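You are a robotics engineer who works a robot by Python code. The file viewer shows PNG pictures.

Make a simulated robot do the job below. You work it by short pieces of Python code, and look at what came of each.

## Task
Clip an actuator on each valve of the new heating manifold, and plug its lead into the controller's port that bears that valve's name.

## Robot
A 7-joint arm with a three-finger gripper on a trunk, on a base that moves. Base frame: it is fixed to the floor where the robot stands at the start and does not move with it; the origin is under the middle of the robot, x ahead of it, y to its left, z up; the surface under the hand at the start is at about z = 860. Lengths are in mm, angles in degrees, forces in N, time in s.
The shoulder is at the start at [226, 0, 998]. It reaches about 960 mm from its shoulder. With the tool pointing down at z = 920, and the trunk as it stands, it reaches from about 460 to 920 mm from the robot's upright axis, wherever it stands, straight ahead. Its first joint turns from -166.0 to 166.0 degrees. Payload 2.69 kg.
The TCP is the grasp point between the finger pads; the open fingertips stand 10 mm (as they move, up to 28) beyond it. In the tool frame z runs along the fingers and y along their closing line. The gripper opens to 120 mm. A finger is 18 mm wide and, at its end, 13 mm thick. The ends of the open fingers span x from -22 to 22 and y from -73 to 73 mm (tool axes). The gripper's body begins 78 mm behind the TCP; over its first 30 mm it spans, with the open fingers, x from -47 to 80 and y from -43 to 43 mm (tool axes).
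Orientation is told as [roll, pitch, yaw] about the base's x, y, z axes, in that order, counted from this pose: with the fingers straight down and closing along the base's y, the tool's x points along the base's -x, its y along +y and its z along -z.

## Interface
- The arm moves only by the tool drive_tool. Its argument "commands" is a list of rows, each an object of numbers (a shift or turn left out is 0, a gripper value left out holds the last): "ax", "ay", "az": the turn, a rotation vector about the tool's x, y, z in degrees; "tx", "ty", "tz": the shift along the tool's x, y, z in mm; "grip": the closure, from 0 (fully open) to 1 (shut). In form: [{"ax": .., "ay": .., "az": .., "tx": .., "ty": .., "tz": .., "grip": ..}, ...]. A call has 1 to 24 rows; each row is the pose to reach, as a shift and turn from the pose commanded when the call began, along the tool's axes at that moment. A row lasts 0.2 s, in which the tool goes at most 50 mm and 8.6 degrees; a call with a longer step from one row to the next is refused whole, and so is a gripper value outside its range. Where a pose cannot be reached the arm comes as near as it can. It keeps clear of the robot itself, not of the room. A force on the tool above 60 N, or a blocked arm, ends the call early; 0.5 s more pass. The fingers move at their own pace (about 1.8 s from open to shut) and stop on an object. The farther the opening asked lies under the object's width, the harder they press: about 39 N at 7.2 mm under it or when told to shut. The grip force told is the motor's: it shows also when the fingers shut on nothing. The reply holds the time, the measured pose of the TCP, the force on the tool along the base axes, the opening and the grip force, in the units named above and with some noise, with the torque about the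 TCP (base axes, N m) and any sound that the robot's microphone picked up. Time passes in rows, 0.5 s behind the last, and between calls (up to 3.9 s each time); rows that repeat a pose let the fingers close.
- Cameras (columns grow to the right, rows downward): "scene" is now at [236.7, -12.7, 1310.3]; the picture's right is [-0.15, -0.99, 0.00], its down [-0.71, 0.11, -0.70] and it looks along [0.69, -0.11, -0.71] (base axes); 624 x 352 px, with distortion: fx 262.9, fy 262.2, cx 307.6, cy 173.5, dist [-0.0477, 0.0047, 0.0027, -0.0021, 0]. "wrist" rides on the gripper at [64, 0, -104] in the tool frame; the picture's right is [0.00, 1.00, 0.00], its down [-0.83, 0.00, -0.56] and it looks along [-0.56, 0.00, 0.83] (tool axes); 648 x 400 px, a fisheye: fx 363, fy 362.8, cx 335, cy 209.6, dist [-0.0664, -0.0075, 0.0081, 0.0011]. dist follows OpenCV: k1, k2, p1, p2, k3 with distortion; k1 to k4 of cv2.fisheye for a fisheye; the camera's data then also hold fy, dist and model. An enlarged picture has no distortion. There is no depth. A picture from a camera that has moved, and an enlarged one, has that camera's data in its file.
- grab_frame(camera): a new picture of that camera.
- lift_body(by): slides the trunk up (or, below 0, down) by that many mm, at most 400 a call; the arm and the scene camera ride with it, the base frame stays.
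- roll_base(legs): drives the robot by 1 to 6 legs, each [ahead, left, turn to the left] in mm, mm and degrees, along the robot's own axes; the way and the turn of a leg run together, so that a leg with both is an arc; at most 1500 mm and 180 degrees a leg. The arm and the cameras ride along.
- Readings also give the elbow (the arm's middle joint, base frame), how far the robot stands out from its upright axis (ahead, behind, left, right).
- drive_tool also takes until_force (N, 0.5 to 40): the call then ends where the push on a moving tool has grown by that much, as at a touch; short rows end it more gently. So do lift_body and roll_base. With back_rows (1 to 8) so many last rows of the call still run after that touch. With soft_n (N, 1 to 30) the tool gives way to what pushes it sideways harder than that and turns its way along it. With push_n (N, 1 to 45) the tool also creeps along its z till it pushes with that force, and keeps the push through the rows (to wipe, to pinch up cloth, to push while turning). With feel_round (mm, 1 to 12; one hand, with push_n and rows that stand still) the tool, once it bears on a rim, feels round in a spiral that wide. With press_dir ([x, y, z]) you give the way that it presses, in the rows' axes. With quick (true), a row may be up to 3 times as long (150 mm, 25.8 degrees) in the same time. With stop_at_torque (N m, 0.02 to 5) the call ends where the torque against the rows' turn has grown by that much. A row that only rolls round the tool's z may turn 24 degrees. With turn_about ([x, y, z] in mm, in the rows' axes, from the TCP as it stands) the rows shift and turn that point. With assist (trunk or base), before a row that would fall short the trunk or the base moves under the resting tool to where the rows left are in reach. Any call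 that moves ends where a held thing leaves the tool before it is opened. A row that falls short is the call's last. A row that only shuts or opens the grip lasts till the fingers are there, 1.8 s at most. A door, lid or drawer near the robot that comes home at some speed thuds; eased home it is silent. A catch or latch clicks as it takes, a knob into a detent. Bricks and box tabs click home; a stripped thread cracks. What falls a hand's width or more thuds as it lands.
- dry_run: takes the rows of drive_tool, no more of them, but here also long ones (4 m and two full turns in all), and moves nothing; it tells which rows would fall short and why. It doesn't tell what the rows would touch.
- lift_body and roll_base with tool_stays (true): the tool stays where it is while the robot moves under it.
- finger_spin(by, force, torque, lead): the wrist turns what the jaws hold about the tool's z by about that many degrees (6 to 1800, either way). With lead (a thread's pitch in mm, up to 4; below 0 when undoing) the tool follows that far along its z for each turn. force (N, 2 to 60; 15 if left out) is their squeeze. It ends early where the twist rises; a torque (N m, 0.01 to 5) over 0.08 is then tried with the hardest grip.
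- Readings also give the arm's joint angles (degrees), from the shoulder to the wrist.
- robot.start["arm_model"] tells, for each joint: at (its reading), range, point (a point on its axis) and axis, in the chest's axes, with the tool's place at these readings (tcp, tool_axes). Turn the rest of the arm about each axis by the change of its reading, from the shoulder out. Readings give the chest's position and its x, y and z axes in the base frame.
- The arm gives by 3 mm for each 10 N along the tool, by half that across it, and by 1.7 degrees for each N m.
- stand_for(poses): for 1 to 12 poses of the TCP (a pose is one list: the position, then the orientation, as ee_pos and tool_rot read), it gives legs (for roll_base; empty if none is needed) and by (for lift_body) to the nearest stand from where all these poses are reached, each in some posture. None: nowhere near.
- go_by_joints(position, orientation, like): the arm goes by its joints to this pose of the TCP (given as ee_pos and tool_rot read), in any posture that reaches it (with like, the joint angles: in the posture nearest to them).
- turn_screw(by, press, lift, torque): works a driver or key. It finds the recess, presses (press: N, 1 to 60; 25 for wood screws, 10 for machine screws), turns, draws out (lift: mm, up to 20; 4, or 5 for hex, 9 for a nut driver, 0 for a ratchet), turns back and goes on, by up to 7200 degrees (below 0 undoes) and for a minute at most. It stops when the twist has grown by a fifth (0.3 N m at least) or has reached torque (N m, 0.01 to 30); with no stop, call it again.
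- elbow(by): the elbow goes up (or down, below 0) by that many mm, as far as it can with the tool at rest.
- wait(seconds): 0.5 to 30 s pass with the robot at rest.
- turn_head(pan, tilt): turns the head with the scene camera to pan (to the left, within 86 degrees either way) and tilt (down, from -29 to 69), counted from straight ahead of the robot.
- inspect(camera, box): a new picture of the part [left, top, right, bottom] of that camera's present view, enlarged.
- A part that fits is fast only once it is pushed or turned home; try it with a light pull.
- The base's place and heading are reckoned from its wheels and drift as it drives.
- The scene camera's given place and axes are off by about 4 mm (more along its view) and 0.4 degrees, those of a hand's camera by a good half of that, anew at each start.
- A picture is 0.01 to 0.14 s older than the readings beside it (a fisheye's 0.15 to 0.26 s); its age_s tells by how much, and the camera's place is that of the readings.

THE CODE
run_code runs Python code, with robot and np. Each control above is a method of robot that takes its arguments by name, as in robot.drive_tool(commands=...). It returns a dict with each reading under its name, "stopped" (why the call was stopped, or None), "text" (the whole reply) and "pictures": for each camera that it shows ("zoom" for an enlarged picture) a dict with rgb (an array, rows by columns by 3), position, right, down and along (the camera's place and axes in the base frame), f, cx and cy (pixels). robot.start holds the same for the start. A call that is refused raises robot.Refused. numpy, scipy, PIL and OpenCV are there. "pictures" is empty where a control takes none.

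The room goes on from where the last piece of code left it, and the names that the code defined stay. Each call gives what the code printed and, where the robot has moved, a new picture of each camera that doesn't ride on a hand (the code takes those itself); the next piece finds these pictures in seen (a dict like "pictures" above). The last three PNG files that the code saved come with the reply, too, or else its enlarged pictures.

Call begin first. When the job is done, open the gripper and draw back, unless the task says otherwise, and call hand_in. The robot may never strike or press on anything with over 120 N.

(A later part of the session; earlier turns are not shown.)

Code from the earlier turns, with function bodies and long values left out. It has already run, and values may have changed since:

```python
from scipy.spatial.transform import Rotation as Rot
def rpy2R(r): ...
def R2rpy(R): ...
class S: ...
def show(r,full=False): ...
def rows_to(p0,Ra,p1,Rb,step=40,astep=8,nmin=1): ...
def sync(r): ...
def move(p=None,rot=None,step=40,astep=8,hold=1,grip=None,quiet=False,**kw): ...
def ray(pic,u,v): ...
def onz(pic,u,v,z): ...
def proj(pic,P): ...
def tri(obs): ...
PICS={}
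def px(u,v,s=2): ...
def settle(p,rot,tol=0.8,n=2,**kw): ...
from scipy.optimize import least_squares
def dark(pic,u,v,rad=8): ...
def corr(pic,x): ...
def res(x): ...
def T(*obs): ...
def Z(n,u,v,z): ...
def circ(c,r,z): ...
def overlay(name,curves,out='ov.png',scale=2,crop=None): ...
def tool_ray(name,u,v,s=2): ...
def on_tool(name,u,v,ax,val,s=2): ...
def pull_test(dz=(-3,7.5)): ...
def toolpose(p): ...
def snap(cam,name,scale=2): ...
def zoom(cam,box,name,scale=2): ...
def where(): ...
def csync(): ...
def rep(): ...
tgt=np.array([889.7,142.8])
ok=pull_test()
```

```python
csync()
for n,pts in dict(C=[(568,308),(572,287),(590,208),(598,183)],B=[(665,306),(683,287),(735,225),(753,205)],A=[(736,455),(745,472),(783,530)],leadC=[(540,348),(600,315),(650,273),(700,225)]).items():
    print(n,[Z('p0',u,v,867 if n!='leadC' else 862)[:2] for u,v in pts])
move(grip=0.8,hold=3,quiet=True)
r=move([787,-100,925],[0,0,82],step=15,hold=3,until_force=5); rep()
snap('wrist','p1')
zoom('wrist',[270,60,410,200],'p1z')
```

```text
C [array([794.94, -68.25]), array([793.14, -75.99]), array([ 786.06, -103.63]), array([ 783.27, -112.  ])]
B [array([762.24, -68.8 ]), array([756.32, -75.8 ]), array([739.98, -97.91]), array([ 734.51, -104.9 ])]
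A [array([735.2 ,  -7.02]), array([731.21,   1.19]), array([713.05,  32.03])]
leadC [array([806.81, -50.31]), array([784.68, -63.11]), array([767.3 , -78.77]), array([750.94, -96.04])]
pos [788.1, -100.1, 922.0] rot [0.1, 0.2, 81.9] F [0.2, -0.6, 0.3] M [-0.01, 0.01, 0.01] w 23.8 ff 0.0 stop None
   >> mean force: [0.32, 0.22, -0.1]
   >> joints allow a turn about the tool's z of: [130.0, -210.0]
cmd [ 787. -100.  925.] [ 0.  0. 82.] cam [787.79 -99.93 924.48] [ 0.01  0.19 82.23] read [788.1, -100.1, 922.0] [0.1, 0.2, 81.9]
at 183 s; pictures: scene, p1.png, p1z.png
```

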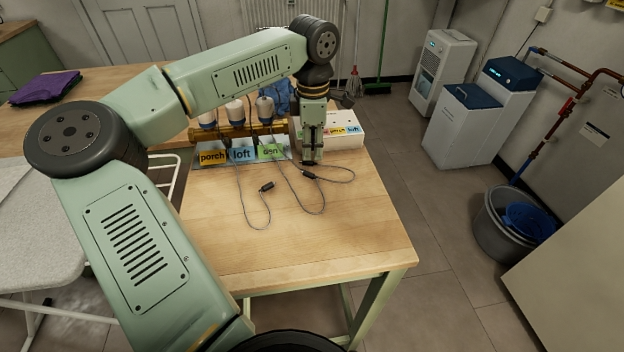

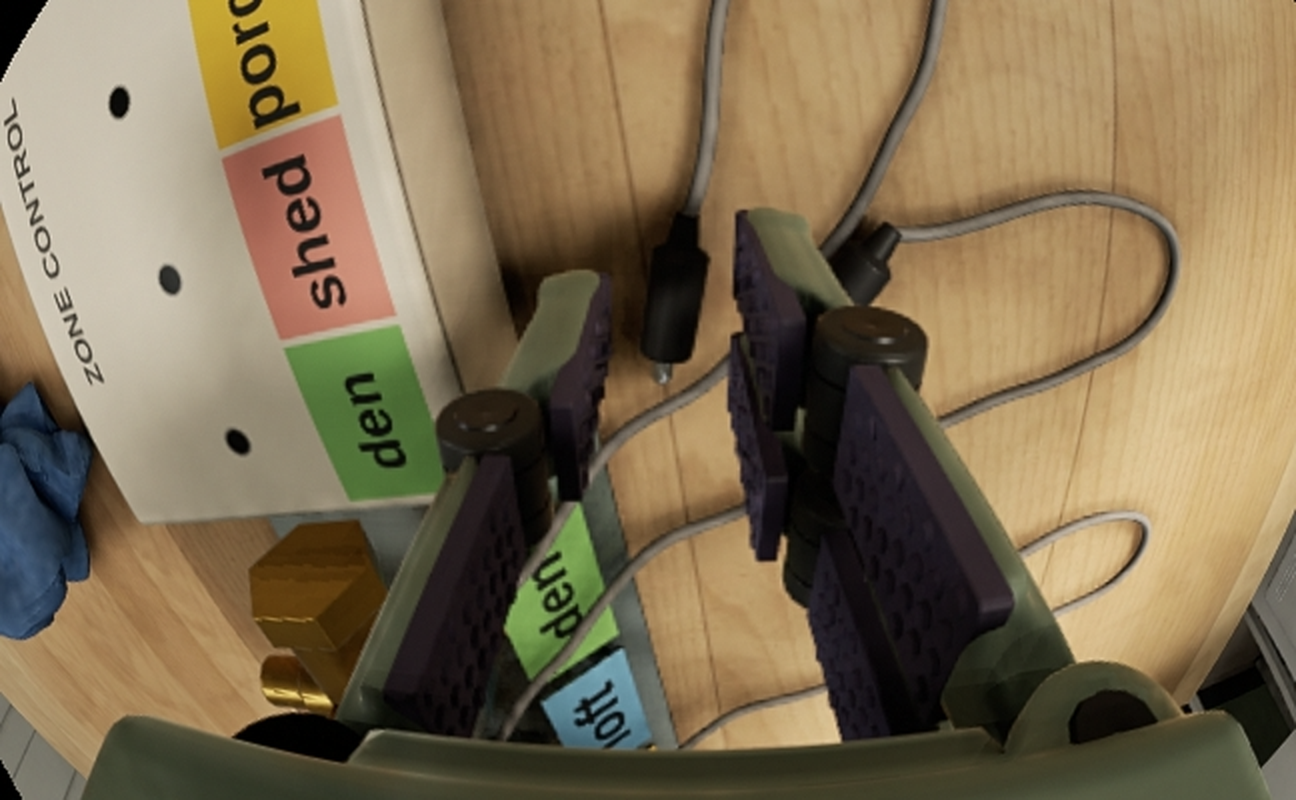

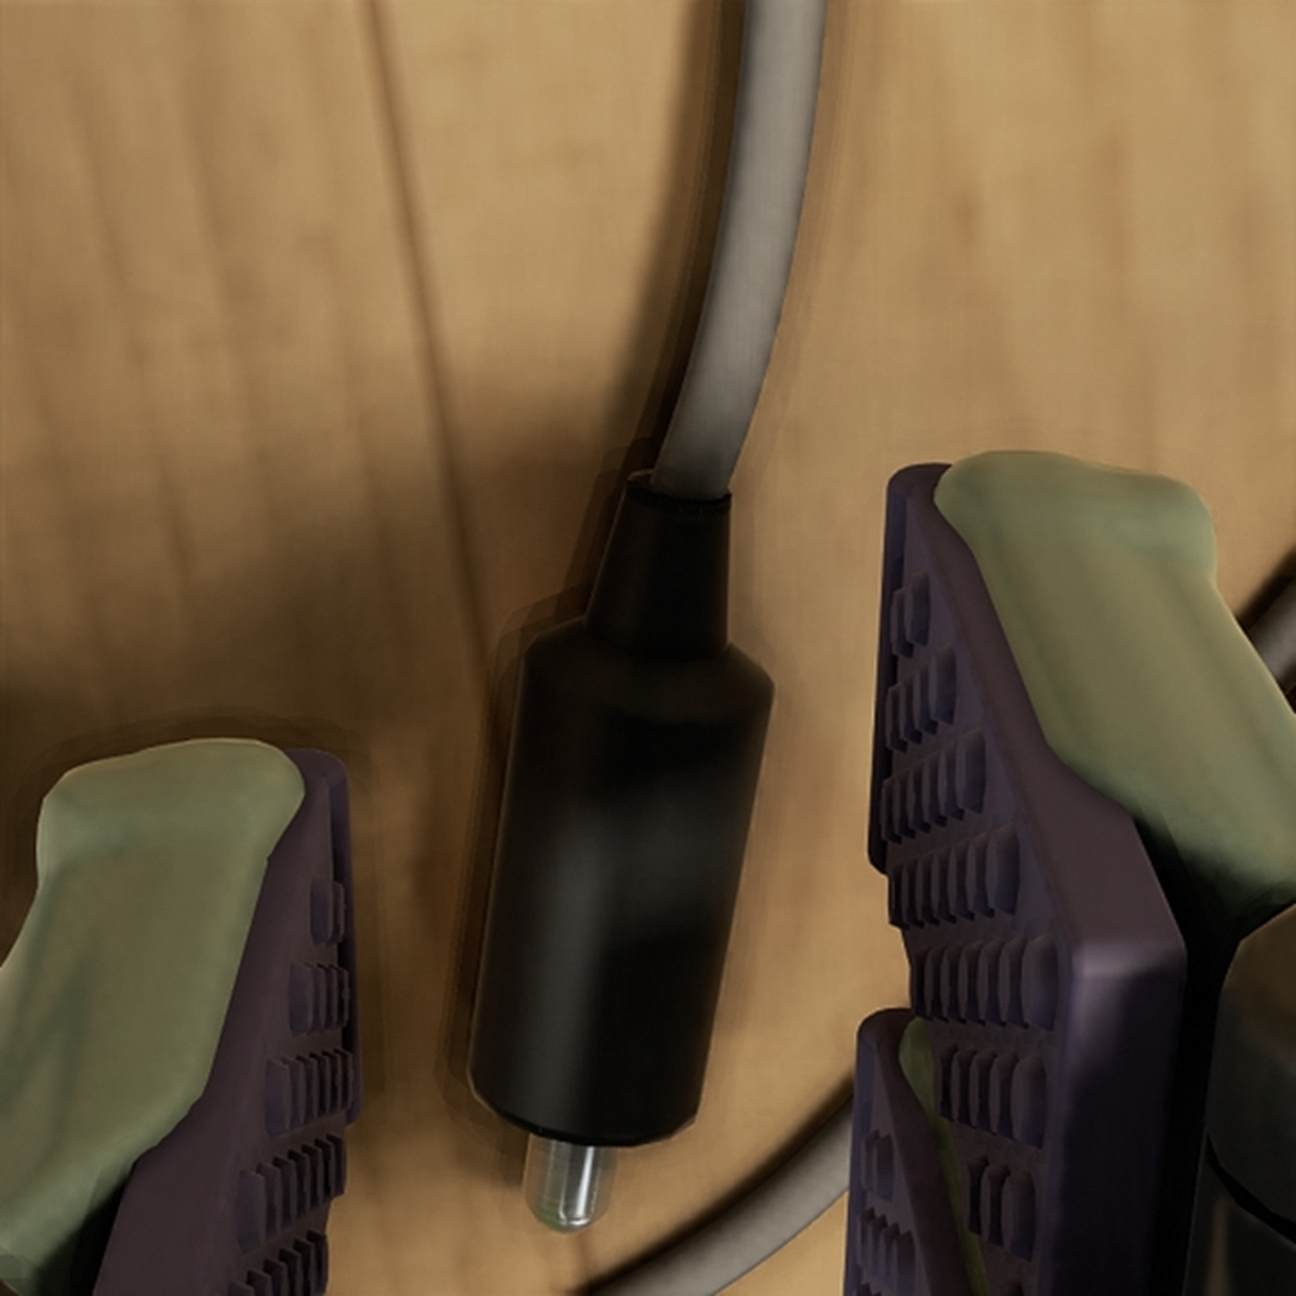

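```python
print({k:v for k,v in PICS['p1z'].items() if k!='rgb'})
q={k:Z('p1z',u,v,867) for k,(u,v) in dict(fl=(470,1075),fr=(697,1113),bl=(525,657),br=(774,688),tl=(628,482),tr=(731,497),tip=(568,1228),pl=(526,1170),pr=(612,1180),cl=(586,620),cr=(727,645)).items()}
sh=(q['fl']+q['fr'])/2; bk=(q['bl']+q['br'])/2; ax=(sh-bk)/np.linalg.norm(sh-bk)
print('shoulder',sh,'dir',ax,np.degrees(np.arctan2(ax[1],ax[0])),'body',np.linalg.norm(sh-bk),'dia',np.linalg.norm(q['fl']-q['fr']),np.linalg.norm(q['bl']-q['br']),'pin',(q['tip']-sh)@ax,np.linalg.norm(q['pl']-q['pr']),'tail',((q['tl']+q['tr'])/2-sh)@ax,'cone',((q['cl']+q['cr'])/2-sh)@ax)
print('pads',on_tool('p1z',890,475,0,22),on_tool('p1z',870,860,0,4),on_tool('p1z',860,1020,0,-4),on_tool('p1z',347,765,0,9),on_tool('p1z',360,1115,0,-9))
def Rins(head=0,tilt=5):
    # fingers point along the heading, tilted down by tilt, camera on top
    h=np.array([np.cos(np.radians(head)),np.sin(np.radians(head)),0]); up=np.array([0,0,1.]); t=np.radians(tilt)
    z=h*np.cos(t)-up*np.sin(t); x=h*np.sin(t)+up*np.cos(t); return np.stack([x,np.cross(z,x),z],1)
def Rgr(yaw,tilt=5):
    t=np.array([np.cos(np.radians(yaw)),np.sin(np.radians(yaw)),0]); up=np.array([0,0,1.]); a=np.radians(tilt)
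    z=t*np.sin(a)-up*np.cos(a); x=-t*np.cos(a)-up*np.sin(a); return np.stack([x,np.cross(z,x),z],1)
for y in (-93,-177,-219):
  for head in (0,30):
    print(y,head,robot.dry_run(commands=[{k:float(v) for k,v in q_.items()} for q_ in rows_to(S.p,S.R,[870,y,960],Rins(head),step=60,astep=10)])['text'])
```

```text
{'position': array([ 779.77, -161.99, 1028.7 ]), 'right': array([-0.99,  0.13,  0.  ]), 'down': array([0.11, 0.82, 0.56]), 'along': array([ 0.07,  0.55, -0.83]), 'f': 1521.9, 'cx': 300.0, 'cy': 687.9, 'age_s': 0.223, 'tp': array([787.79, -99.93, 924.48]), 'tR': array([[-0.14, -0.99, -0.  ],
       [-0.99,  0.14, -0.  ],
       [ 0.  ,  0.  , -1.  ]])}
shoulder [792.09 -75.33 867.  ] dir [0.27 0.96 0.  ] 74.35489269835298 body 26.669578336469794 dia 13.891759797497373 13.91133843576078 pin 9.429590828252513 5.304395581782609 tail -36.973080955924466 cone -28.98522920846475
pads [22.   12.35 26.47] [ 4.   12.43 26.6 ] [-4.   12.33 26.02] [  9.   -11.56  25.71] [ -9.   -11.71  25.64]
-93 0 would fall short: row 12, 13 (row 12: joint 5 at its end (1 is at the shoulder); short by 4.0 mm and 5.0 degrees; another posture of the arm reaches the last pose; with assist the robot looks for a place from which the rows are in reach)
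-93 30 every row is in reach
-177 0 every row is in reach
-177 30 every row is in reach
-219 0 every row is in reach
-219 30 every row is in reach
at 183 s; pictures: scene
```

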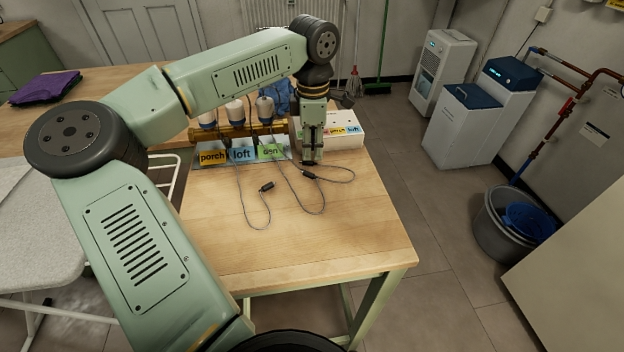

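```python
def grasp_pose(sh,ax,back=23.8,zc=22,tilt=5):
    yaw=np.degrees(np.arctan2(ax[1],ax[0])); R=Rgr(yaw,tilt); M=sh-back*ax
    return M-zc*R[:,2],R
gp,gR=grasp_pose(sh,ax); print(gp,R2rpy(gR))
move(grip=0.83,hold=2,quiet=True)
r=move(gp+[0,0,16],gR,step=8,hold=3,until_force=4); rep()
zoom('wrist',[270,80,410,220],'p2z',1)
zoom('scene',[280,130,350,190],'zs')
```

```text
[ 785.15 -100.09  888.92] [-0.   -5.   74.35]
pos [786.0, -101.2, 901.2] rot [-0.1, -4.9, 74.2] F [0.4, 0.6, -0.5] M [-0.02, -0.02, 0.02] w 20.3 ff 0.1 stop None
   >> mean force: [-0.18, -0.02, 0.26]
   >> joints allow a turn about the tool's z of: [130.0, -220.0]
cmd [ 785.15 -100.09  904.92] [-0.   -5.   74.35] cam [ 787.43 -102.69  902.42] [-0.15 -4.95 74.47] read [786.0, -101.2, 901.2] [-0.1, -4.9, 74.2]
at 185 s; pictures: scene, p2z.png, zs.png
```

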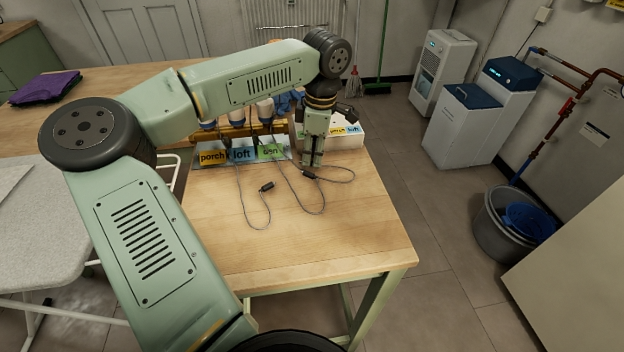

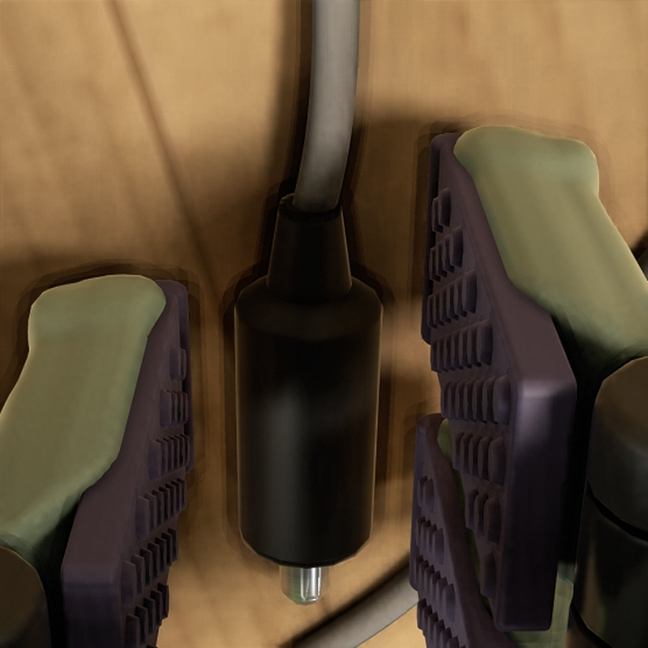

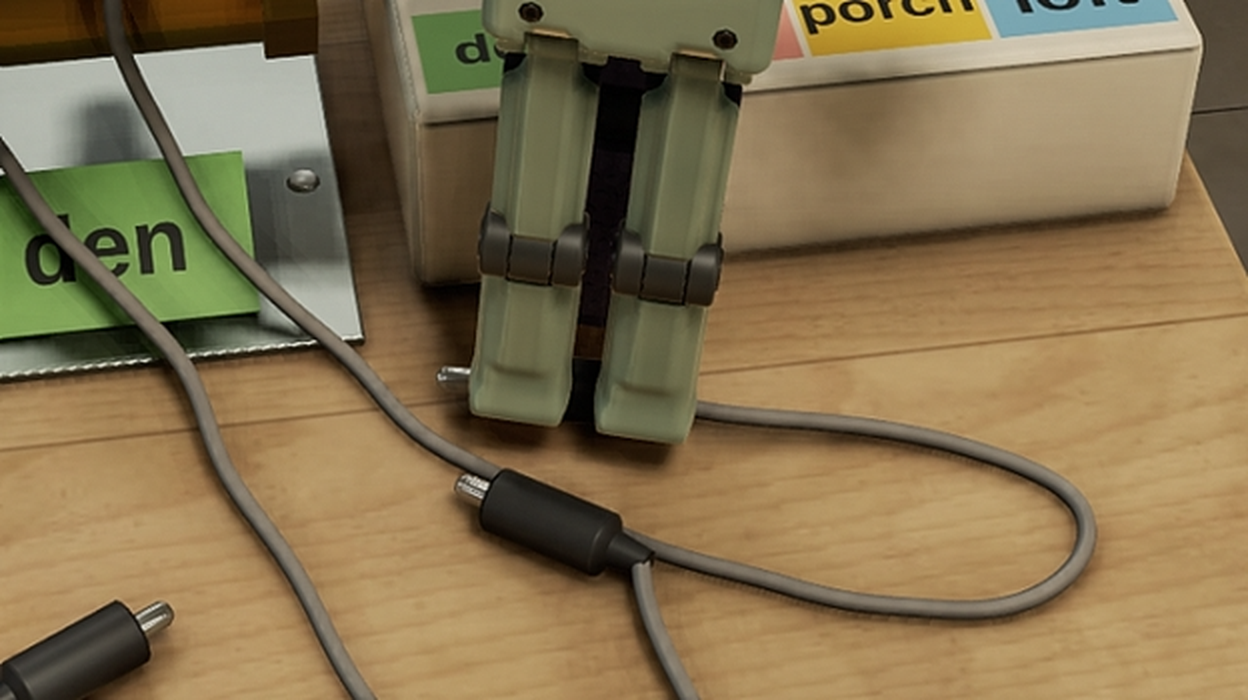

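```python
DIA=13.9
def plug_tool(name,fl,fr,bl,br,s=1,tip=None):
    out=[]
    for a,b in ((fl,fr),(bl,br)):
        o,d1=tool_ray(name,*a,s); _,d2=tool_ray(name,*b,s)
        ang=np.arccos(d1@d2); m=(d1+d2)/np.linalg.norm(d1+d2); out.append(o+m*(DIA/2)/np.sin(ang/2))
    return out
f_,b_=plug_tool('p2z',(241,538),(371,540),(235,305),(382,305))
print(f_,b_,np.linalg.norm(f_-b_))
p=PICS['p2z']; print(p['tp']+p['tR']@f_,p['tp']+p['tR']@b_)
shw=(onz(p,241,538,867)+onz(p,371,540,867))/2; print(shw,p['tR'].T@(shw-p['tp']))
```

```text
[-25.02   0.65  38.83] [ 3.51  0.73 34.72] 28.820609619876855
[794.47 -75.29 865.88] [ 786.68 -102.99  867.52]
[794.25 -76.09 867.  ] [-24.29   0.65  37.65]
at 185 s; pictures: none, as the robot has not moved
```

```python
def tmove(d,**kw): return move(S.p+S.R@np.array(d,float),**kw)
r=tmove([-0.5,0.3,10],step=2,hold=1,until_force=3)
if not r['stopped']: r=tmove([0,0,8],step=0.7,hold=1,until_force=3)
rep()
zoom('wrist',[270,100,410,240],'p2z',1)
zoom('scene',[280,130,350,190],'zs')
```

```text
pos [786.2, -100.1, 892.2] rot [-0.1, -4.9, 74.3] F [0.0, -0.1, -0.1] M [0.0, 0.02, 0.03] w 20.3 ff 0.0 stop None
   >> joints allow a turn about the tool's z of: [130.0, -220.0]
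pos [786.2, -99.1, 890.5] rot [0.0, -4.9, 74.3] F [-0.6, -0.2, 0.6] M [-0.02, 0.06, -0.03] w 20.3 ff 0.0 stop stopped in row 8: the force on the tool changed by as much as was asked; the commanded pose now lies on the row's line, as far along as the tool got
   >> joints allow a turn about the tool's z of: [130.0, -220.0]
   >> stopped in row 8: the force on the tool changed by as much as was asked; the commanded pose now lies on the row's line, as far along as the tool got
cmd [786.2 -99.1 890.5] [ 0.  -4.9 74.3] cam [ 784.81 -100.19  890.71] [-0.05 -4.79 74.52] read [786.2, -99.1, 890.5] [0.0, -4.9, 74.3]
at 189 s; pictures: scene, p2z.png, zs.png
```

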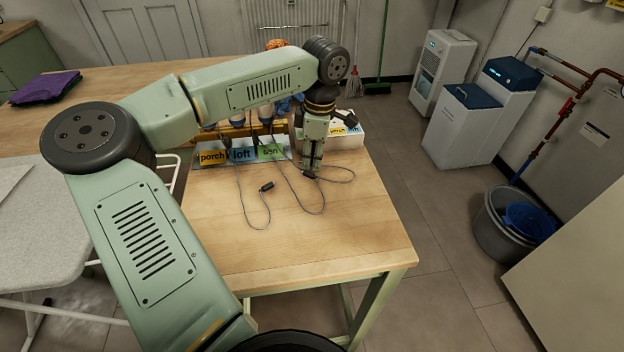

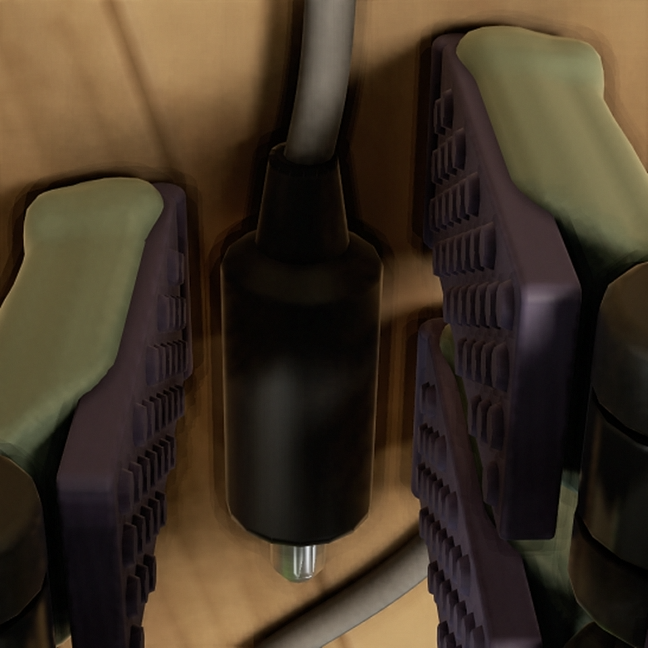

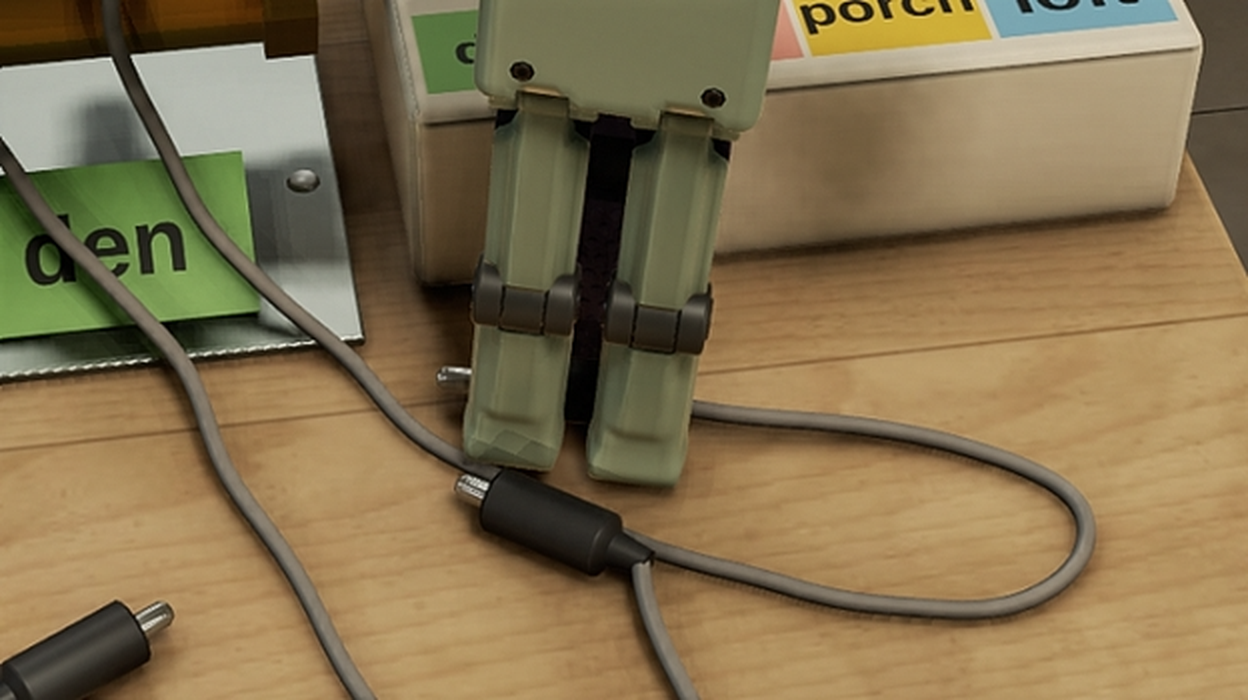

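```python
f_,b_=plug_tool('p2z',(227,511),(370,513),(222,262),(382,262))
print(f_,b_,np.linalg.norm(f_-b_))
p=PICS['p2z']; print(p['tp']+p['tR']@f_,p['tp']+p['tR']@b_)
print(on_tool('p2z',433,38,0,22,1),on_tool('p2z',420,323,0,-4,1),on_tool('p2z',414,492,0,-22,1),on_tool('p2z',186,190,0,9,1))
r=robot.wait(seconds=1); show(r)
```

```text
[-23.67  -0.14  24.43] [ 3.55  0.1  22.96] 27.26513990973457
[791.81 -75.53 868.34] [ 784.31 -101.73  867.53]
[22.   10.84 26.64] [-4.   10.91 26.16] [-22.    11.09  25.46] [ 9.   -9.95 25.8 ]
pos [787.9, -101.4, 889.9] rot [-0.1, -4.9, 74.3] F [-0.5, -0.5, 0.3] M [0.01, -0.01, -0.02] w 20.3 ff 0.0 stop None
   >> mean force: [0.19, 0.3, 0.1]
at 190 s; pictures: scene
```

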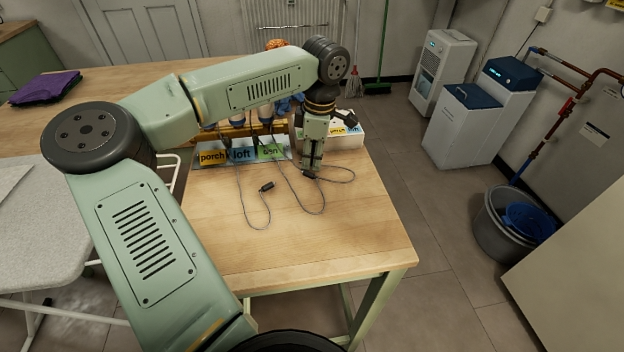

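```python
def raw(rows,**kw):
    rows=[{k:float(v) for k,v in q.items()} for q in rows]
    r=robot.drive_tool(commands=rows,**kw); S.last=r; show(r); return r
def psync():
    tp,tR=where(); S.p=(tp+np.array(S.last['ee_pos']))/2
    S.R=Rot.from_matrix([tR,rpy2R(S.last['tool_rot'])]).mean().as_matrix()
psync()
Rn=Rgr(74.35,3); piv=np.array([22,0,28.]); pn=S.p+S.R@piv-Rn@piv
r=move(pn+[0,0,0.2],Rn,step=0.3,astep=0.4,hold=1,until_force=3)
r=move(grip=1.0,hold=4)
zoom('wrist',[270,100,410,240],'p3z',1)
r=move(S.p+[0,0,25],step=5,hold=2)
zoom('wrist',[270,100,410,240],'p4z',2)
zoom('scene',[280,130,350,190],'zs')
```

```text
pos [786.0, -98.5, 889.4] rot [-0.4, -3.4, 74.2] F [-0.2, 0.3, 2.7] M [0.05, 0.03, -0.01] w 20.3 ff 0.1 stop None
   >> joints allow a turn about the tool's z of: [130.0, -220.0]
pos [785.7, -98.3, 889.1] rot [-0.2, -2.8, 74.3] F [0.1, 0.8, 2.6] M [0.01, 0.02, 0.0] w 14.2 ff 38.8 stop None
   >> mean force: [-0.39, 0.21, 2.21]
   >> joints allow a turn about the tool's z of: [130.0, -220.0]
pos [787.2, -99.4, 915.2] rot [-0.2, -2.8, 74.3] F [-0.4, 0.2, -0.6] M [-0.03, 0.02, 0.02] w 14.2 ff 38.5 stop None
   >> mean force: [-0.22, -0.09, 0.05]
   >> joints allow a turn about the tool's z of: [130.0, -220.0]
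at 195 s; pictures: scene, p3z.png, p4z.png, zs.png
```

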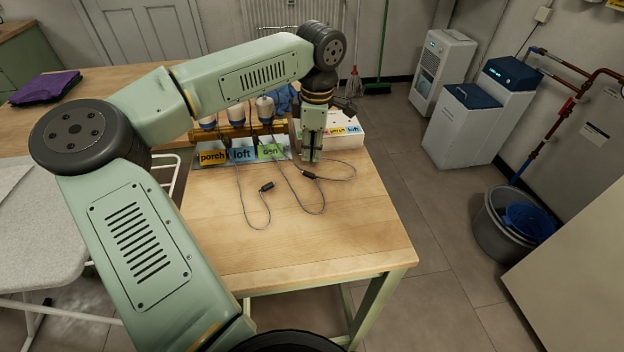

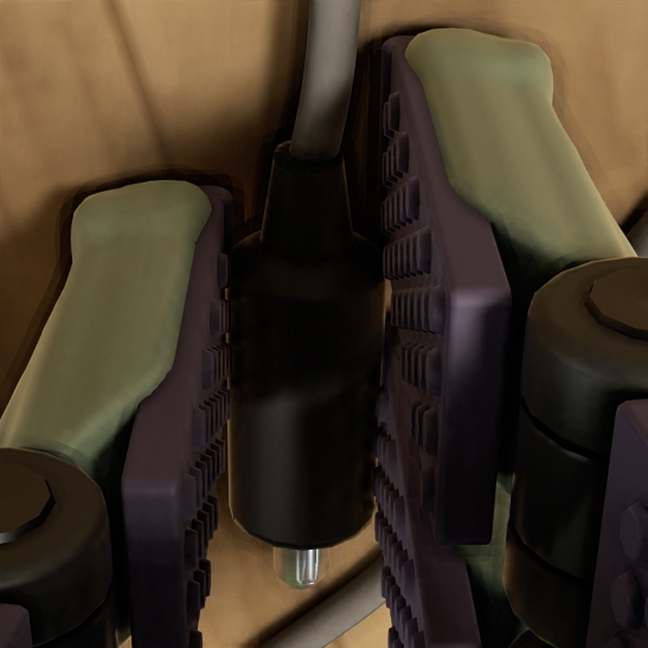

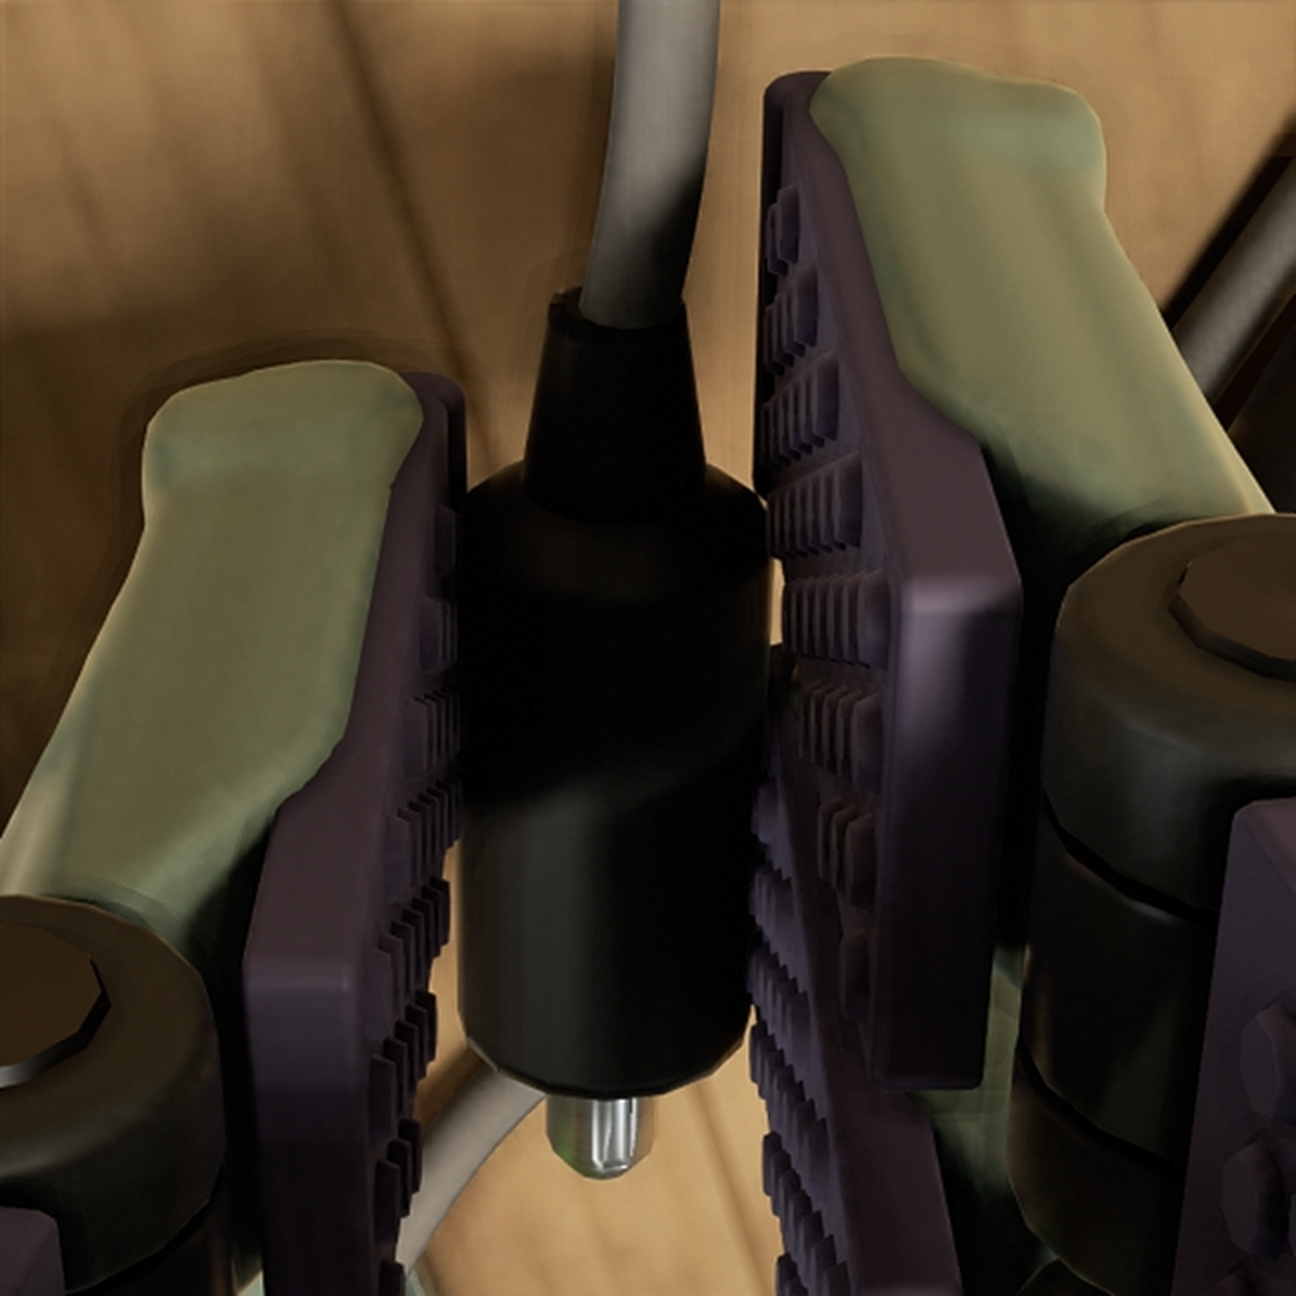

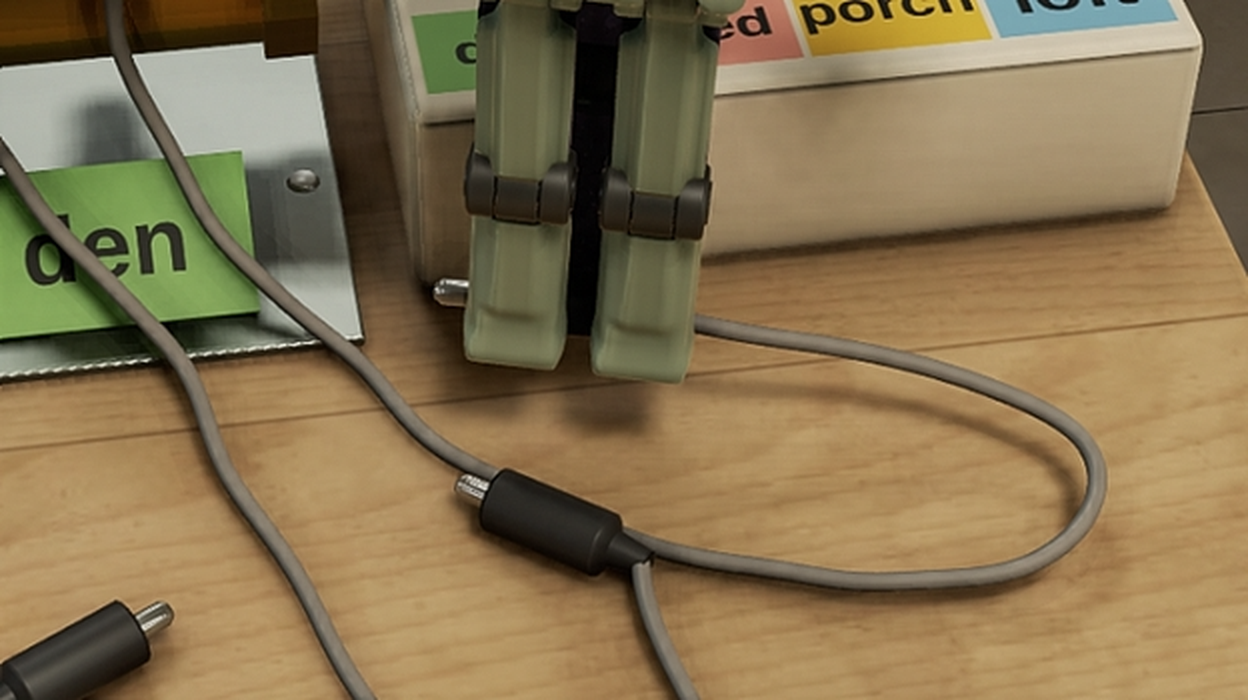

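```python
f_,b_=plug_tool('p4z',(459,1035),(750,1037),(458,510),(770,510),s=2); print(f_,b_)
o,d=tool_ray('p4z',602,1150); print('tip on z=23.8',o+d*(23.8-o[2])/d[2])
psync()
r=move([770,-120,990],S.R,step=15,hold=2); print(r['joint angles'],r['elbow'])
def dry(p,R,step=40,astep=8):
    return robot.dry_run(commands=[{k:float(v) for k,v in q_.items()} for q_ in rows_to(S.p,S.R,p,R,step=step,astep=astep)])['text']
for head in (-15,0,10,20):
    print(head,dry([790,-120,1000],Rins(head,3)), '|', dry([869,-97,937],Rins(head,3)))
```

```text
[-22.64   0.19  21.95] [ 2.58  0.54 26.59]
tip on z=23.8 [-30.75   0.1   23.8 ]
pos [769.8, -119.9, 988.9] rot [-0.2, -2.8, 74.3] F [-0.4, 0.7, 0.3] M [-0.05, -0.02, -0.03] w 14.2 ff 38.6 stop None
   >> mean force: [0.03, 0.34, 0.04]
   >> joints allow a turn about the tool's z of: [130.0, -210.0]
[-38.0, 113.9, 76.4, 97.7, 66.3, 101.1, 41.4] [583.4, 175.5, 1151.2]
-15 would fall short: row 15, 16 (row 15: joint 4 at its end (1 is at the shoulder); short by 1.0 mm and 6.0 degrees; the last pose is in reach with the trunk moved by -100.0 mm; with assist the robot looks for a place from which the rows are in reach) | would fall short: row 16 (row 16: joint 5 at its end (1 is at the shoulder); short by 6.0 mm and 7.0 degrees; another posture of the arm reaches the last pose; with assist the robot looks for a place from which the rows are in reach)
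0 would fall short: row 15, 16, 17 (row 15: joint 4 at its end (1 is at the shoulder); short by 1.0 mm and 6.0 degrees; another posture of the arm reaches the last pose; with assist the robot looks for a place from which the rows are in reach) | would fall short: row 15, 16, 17 (row 15: joint 5 at its end (1 is at the shoulder); short by 5.0 mm and 5.0 degrees; another posture of the arm reaches the last pose; with assist the robot looks for a place from which the rows are in reach)
10 every row is in reach | every row is in reach
20 every row is in reach | every row is in reach
at 197 s; pictures: scene
```

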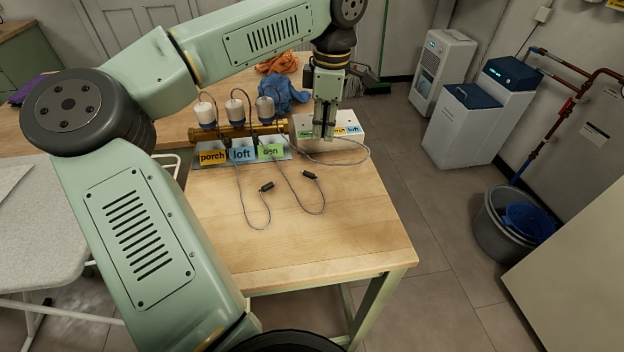

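```python
r=robot.roll_base(legs=[[-100,0,0]],tool_stays=True); S.last=r; show(r,True); psync()
for head in (-15,0,10,20):
    print(head,dry([810,-120,1000],Rins(head,3)), '|', dry([869,-97,937],Rins(head,3)))
```

```text
time_s: 199.2
ee_pos: [770.6, -120.2, 988.9]
tool_rot: [-0.3, -2.9, 74.5]
ft_force: [0.2, -0.1, -0.3]
moment: [-0.01, -0.02, 0.02]
gripper_width: 14.2
finger_force: 39.0
joint angles: [-26.9, 112.2, 83.3, 74.5, 72.6, 103.2, 55.3]
elbow: [521.3, 117.6, 1137.3]
trunk travel left (down, up): [-575.0, 38.0]
robot x, y, heading: [-22.8, -1.6, 0.2]
stands out: [836.0, 306.0, 306.0, 306.0]
chest position: [106.7, 0.3, 998.5]
chest axes: [[1.0, 0.0022, 0.0002], [-0.0022, 1.0, 0.0], [-0.0002, 0.0, 1.0]]
head pan, tilt: [-8.9, 45.6]
-15 would fall short: row 16 (row 16: joint 5 at its end (1 is at the shoulder); short by 1.0 mm and 5.0 degrees; another posture of the arm reaches the last pose; with assist the robot looks for a place from which the rows are in reach) | would fall short: row 16 (row 16: joint 5 at its end (1 is at the shoulder); short by 5.0 mm and 6.0 degrees; another posture of the arm reaches the last pose; with assist the robot looks for a place from which the rows are in reach)
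0 every row is in reach | would fall short: row 15, 16, 17 (row 15: joint 5 at its end (1 is at the shoulder); short by 4.0 mm and 4.0 degrees; another posture of the arm reaches the last pose; with assist the robot looks for a place from which the rows are in reach)
10 every row is in reach | every row is in reach
20 every row is in reach | every row is in reach
at 199 s; pictures: scene
```

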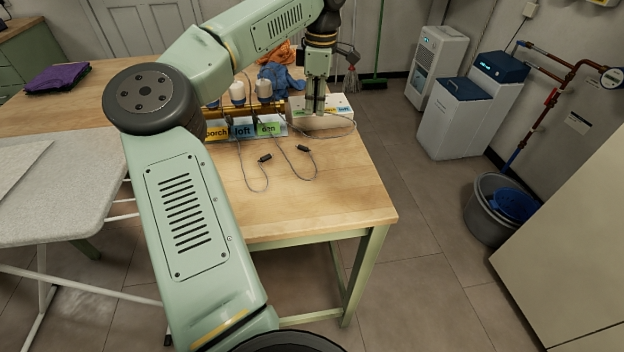

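```python
AM=robot.start['arm_model']; Q0=np.array(AM['at']); PA=np.array(AM['point']); AX=np.array(AM['axis']); AX/=np.linalg.norm(AX,axis=1)[:,None]; RNG=np.array(AM['range'])
def fk(q,chest=None,full=False):
    c=np.array(S.last['chest position'] if chest is None else chest,float)
    R=np.eye(3); t=np.zeros(3); pts=[]
    for i in range(7):
        pts.append(c+R@PA[i]+t)
        Ri=Rot.from_rotvec(AX[i]*(q[i]-Q0[i]),degrees=True).as_matrix()
        t=t+R@(PA[i]-Ri@PA[i]); R=R@Ri
    p=c+R@np.array(AM['tcp'])+t; Rt=R@np.array(AM['tool_axes']).T
    return (p,Rt,np.array(pts)) if full else (p,Rt)
q=np.array(S.last['joint angles']); p,R,pts=fk(q,full=True); print(p,R2rpy(R),pts[3],S.last['elbow'])
def ik(p,R,q0,w=0.02,chest=None,elz=None):
    def f(q):
        a,B,pts=fk(q,chest,True)
        return np.r_[a-p,5*Rot.from_matrix(B@R.T).as_rotvec(degrees=True),w*(q-q0),[] if elz is None else [0.3*(pts[3][2]-elz)]]
    s=least_squares(f,np.clip(q0,RNG[:,0]+1,RNG[:,1]-1),bounds=(RNG[:,0],RNG[:,1])); return s.x,np.linalg.norm(s.fun[:6])
np.set_printoptions(precision=1,suppress=True)
for head in (0,15):
  for y in (-97,-219):
    for elz in (1050,1130,1220):
        for seed in ([-50,105,70,110,150,60,-40],[-50,105,70,110,-20,-60,140]):
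            qq,e=ik(np.array([869,y,937.]),Rins(head,3),np.array(seed,float),elz=elz); pts=fk(qq,full=True)[2]
            print(head,y,elz,qq,round(e,1),pts[3],pts[5])
```

```text
[ 768.86 -120.9   988.95] [-0.35 -2.89 74.27] [ 518.39  119.13 1138.4 ] [521.3, 117.6, 1137.3]
0 -97 1050 [ -38.8  111.9  107.   114.9  164.    70.5 -111.7] 37.0 [ 491.2  185.7 1123.2] [ 638.1 -115.   986.1]
0 -97 1050 [-43.2  99.5 103.8 116.1  -0.3 -71.3  73.6] 0.0 [ 490.   219.2 1049.9] [633.9 -97.  949.3]
0 -97 1130 [ -30.6  124.   121.8  115.   164.    69.6 -129.3] 25.2 [ 487.8  131.6 1184.5] [ 636.3 -117.6  968.4]
0 -97 1130 [-38.  113.7 114.7 116.1  -4.5 -70.7  57.7] 0.0 [ 490.7  181.8 1129.9] [633.9 -97.  949.3]
0 -97 1220 [ -30.9  124.   121.5  115.1  164.    69.5 -129.1] 25.2 [ 487.1  132.9 1184.6] [ 636.  -116.9  969.5]
0 -97 1220 [-31.4 124.  125.3 116.1  -7.7 -69.3  45.3] 0.5 [ 486.2  137.  1183. ] [633.8 -96.9 949.8]
0 -219 1050 [ -19.5  111.1  113.2  106.5  164.    79.  -116.4] 14.0 [ 538.7   83.7 1115.3] [ 635.1 -228.6  960.3]
0 -219 1050 [-24.5  99.6 104.6 107.5  -5.4 -80.5  73.5] 0.0 [ 545.2  116.9 1049.9] [ 633.9 -219.   949.3]
0 -219 1130 [ -17.1  116.3  120.   107.3  164.    77.4 -124.1] 2.7 [ 531.6   68.3 1142.3] [ 634.1 -221.2  951.2]
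0 -219 1130 [-18.7 114.  117.7 107.5 -13.8 -78.   58.1] 0.0 [ 534.6   78.3 1129.9] [ 633.9 -219.   949.3]
0 -219 1220 [ -11.1  124.   130.1  107.5  160.1   74.4 -133.6] 0.5 [ 517.2   33.9 1181. ] [ 633.8 -218.8  950. ]
0 -219 1220 [-11.1 124.  130.2 107.5 -19.9 -74.4  46.3] 0.5 [ 517.2   33.8 1181. ] [ 633.8 -218.8  949.9]
15 -97 1050 [ -29.9  108.8  110.6  110.4  164.    88.5 -115. ] 9.1 [ 522.1  143.7 1102.5] [ 643.9 -163.8  956.2]
15 -97 1050 [-33.5  99.6 104.2 111.1  -7.2 -89.9  73.4] 0.0 [ 522.8  168.5 1049.9] [ 641.9 -157.8  949.3]
15 -97 1130 [ -28.   113.9  116.3  111.1  162.8   86.6 -121.5] 0.0 [ 517.7  130.1 1129.9] [ 641.9 -157.8  949.5]
15 -97 1130 [-28.  113.9 116.4 111.1 -17.2 -86.6  58.5] 0.0 [ 517.8  129.9 1129.9] [ 641.9 -157.8  949.3]
15 -97 1220 [ -20.9  124.   128.   111.1  155.6   82.3 -132.6] 0.5 [ 506.8   84.9 1181.9] [ 641.8 -157.7  950. ]
15 -97 1220 [-20.8 124.  128.  111.1 -24.4 -82.3  47.4] 0.5 [ 506.8   84.8 1181.8] [ 641.8 -157.7  949.8]
15 -219 1050 [ -13.5  102.9  108.7   99.1  164.    95.2 -110.5] 2.0 [ 558.1   50.4 1068.1] [ 642.3 -281.1  950.5]
15 -219 1050 [-14.7  99.7 105.8  99.3 -12.4 -96.   72.6] 0.0 [ 560.1   57.8 1049.9] [ 641.9 -279.8  949.3]
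15 -219 1130 [  -8.1  114.3  121.3   99.3  153.2   90.6 -122.3] 0.0 [ 543.3   17.8 1129.9] [ 641.9 -279.8  949.5]
15 -219 1130 [ -8.1 114.3 121.3  99.3 -26.8 -90.6  57.7] 0.0 [ 543.3   17.7 1129.8] [ 641.9 -279.8  949.3]
15 -219 1220 [   0.6  124.   136.    99.4  143.1   84.  -132.8] 0.6 [ 519.   -27.6 1178.8] [ 641.7 -279.5  950.1]
15 -219 1220 [  0.7 124.  136.1  99.4 -36.9 -84.   47.2] 0.6 [ 519.   -27.8 1178.8] [ 641.7 -279.5  949.9]
at 199 s; pictures: none, as the robot has not moved
```

```python
def plan(q0,q1,p0,p1,n=6):
    out=[]
    for k in range(1,n+1):
        s_=k/n; qi=q0+(q1-q0)*s_; pi=p0+(p1-p0)*s_
        f=lambda a: np.r_[fk(np.r_[a,qi[4:]])[0]-pi,0.05*(a-qi[:4])]
        a=least_squares(f,qi[:4],bounds=(RNG[:4,0]+3,RNG[:4,1]-3)).x; out.append(np.r_[a,qi[4:]])
    return out
q0=np.array(S.last['joint angles'],float)
p1=np.array([800,-120,1010.])
q1,e=ik(p1,Rins(0,3),np.array([-38,114,115,116,-5,-70,58.]),elz=1140); print(q1,e)
path=plan(q0,q1,S.p+[0,0,20],p1)
for qq in path:
    p,R,pts=fk(qq,full=True); print(qq,p,'z',R[:,2],'x',R[:,0],'wrist',pts[5],'elb',pts[3])
```

```text
[-44.6 113.9  98.  128.1 -13.9 -78.8  69.7] 0.004227652691293505
[-44.3 118.4  84.4  88.4  58.2  72.9  57.7] [ 775.3 -120.1 1009.1] z [ 0.2 -0.3 -0.9] x [-0.3 -0.9  0.3] wrist [ 722.7  -44.3 1225.7] elb [ 456.6  195.  1173.1]
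[-57.9 117.5  87.3 100.5  43.8  42.5  60.1] [ 780.3 -120.1 1009.3] z [ 0.4 -0.6 -0.7] x [-0.2 -0.8  0.6] wrist [ 692.1   30.5 1167.3] elb [ 405.7  251.5 1166.2]
[-65.1 115.3  92.3 112.6  29.4  12.2  62.5] [ 785.2 -120.1 1009.5] z [ 0.6 -0.7 -0.4] x [-0.1 -0.5  0.9] wrist [ 651.7   54.6 1093.6] elb [ 375.8  281.2 1151.3]
[-65.1 114.8  96.5 123.3  15.  -18.1  64.9] [ 790.1 -120.1 1009.7] z [ 0.8 -0.6 -0.1] x [-0.  -0.2  1. ] wrist [ 607.8   25.1 1042.6] elb [ 376.7  283.4 1146.1]
[-58.  115.1  98.1 129.5   0.5 -48.4  67.3] [ 795.1 -120.  1009.8] z [ 0.9 -0.4 -0.1] x [ 0.  -0.1  1. ] wrist [ 575.1  -37.2 1022.6] elb [ 410.3  259.9 1146.7]
[-44.6 113.9  98.  128.1 -13.9 -78.8  69.7] [ 800. -120. 1010.] z [ 1.  -0.  -0.1] x [0.1 0.  1. ] wrist [ 564.9 -120.  1022.3] elb [ 467.1  207.7 1140. ]
at 199 s; pictures: none, as the robot has not moved
```

```python
def gojoint(qq):
    p,R=fk(qq)
    r=robot.go_by_joints(position=[float(a) for a in p],orientation=[float(a) for a in R2rpy(R)],like=[float(a) for a in qq]); S.last=r; sync(r)
    print(r['ee_pos'],r['joint angles'],r['ft_force'],r['gripper_width'],r['stopped']); return r
r=move(S.p+[0,0,20],step=10,hold=0,quiet=True)
for qq in path:
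    r=gojoint(qq)
    if r['stopped'] or np.abs(np.array(r['joint angles'])-qq).max()>25: print('off plan'); break
print(r['text'])
snap('wrist','i0')
```

```text
[775.7, -121.2, 1008.6] [-43.2, 112.7, 78.8, 88.2, 64.6, 78.1, 55.0] [-0.6, 0.9, -0.7] 14.2 None
[780.8, -119.5, 1010.9] [-57.8, 115.9, 85.9, 100.5, 45.9, 43.8, 58.8] [0.0, -0.7, 0.3] 14.2 None
[784.7, -118.6, 1009.7] [-65.3, 114.4, 91.5, 112.8, 33.2, 12.6, 59.3] [-0.5, 0.5, 0.6] 14.2 None
[791.0, -119.8, 1009.0] [-64.9, 115.3, 96.9, 123.4, 16.2, -18.4, 63.5] [-1.3, 0.4, 0.0] 14.2 None
[794.2, -119.5, 1010.5] [-57.9, 114.1, 97.6, 129.3, -0.2, -48.2, 68.7] [0.2, -0.3, 0.4] 14.2 None
[801.0, -120.0, 1010.5] [-44.8, 112.7, 96.7, 128.0, -14.1, -78.8, 71.5] [-0.8, 0.1, -0.3] 14.2 None
time_s: 208.3
ee_pos: [801.0, -120.0, 1010.5]
tool_rot: [0.4, 86.8, -179.7]
ft_force: [-0.8, 0.1, -0.3]
moment: [-0.03, 0.02, 0.0]
gripper_width: 14.2
finger_force: 39.2
joint angles: [-44.8, 112.7, 96.7, 128.0, -14.1, -78.8, 71.5]
elbow: [467.7, 211.2, 1131.3]
trunk travel left (down, up): [-575.0, 38.0]
robot x, y, heading: [-22.8, -1.6, 0.2]
stands out: [848.0, 306.0, 306.0, 306.0]
chest position: [107.2, -1.2, 997.2]
chest axes: [[1.0, 0.0023, -0.0002], [-0.0023, 1.0, 0.0], [0.0002, 0.0, 1.0]]
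head pan, tilt: [-8.9, 45.6]
at 208 s; pictures: scene, i0.png
```

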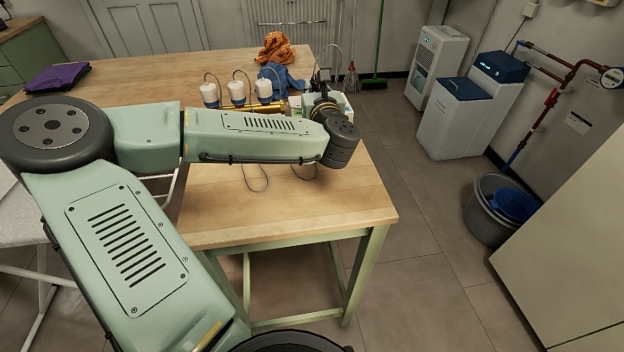

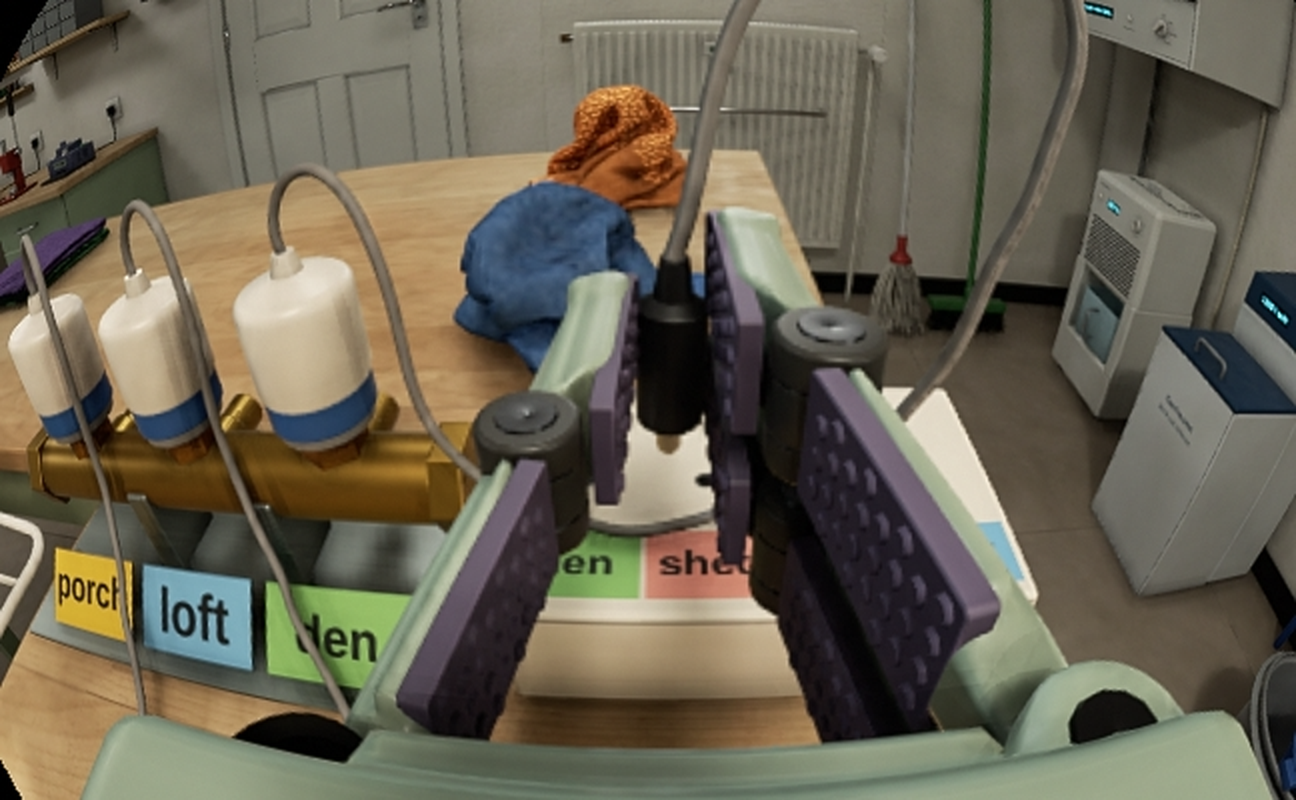

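```python
psync()
zoom('scene',[230,30,380,140],'zs')
r=move([760,-100,1000],Rins(0,3),step=10,hold=3)
snap('wrist','i1')
zoom('scene',[230,30,380,140],'zs1')
```

```text
pos [760.1, -98.8, 999.8] rot [0.1, 87.3, -180.0] F [0.0, 0.8, 0.1] M [0.02, 0.02, -0.03] w 14.2 ff 39.3 stop None
   >> mean force: [-0.02, -0.02, 0.09]
   >> joints allow a turn about the tool's z of: [110.0, -340.0]
at 210 s; pictures: scene, zs.png, i1.png, zs1.png
```

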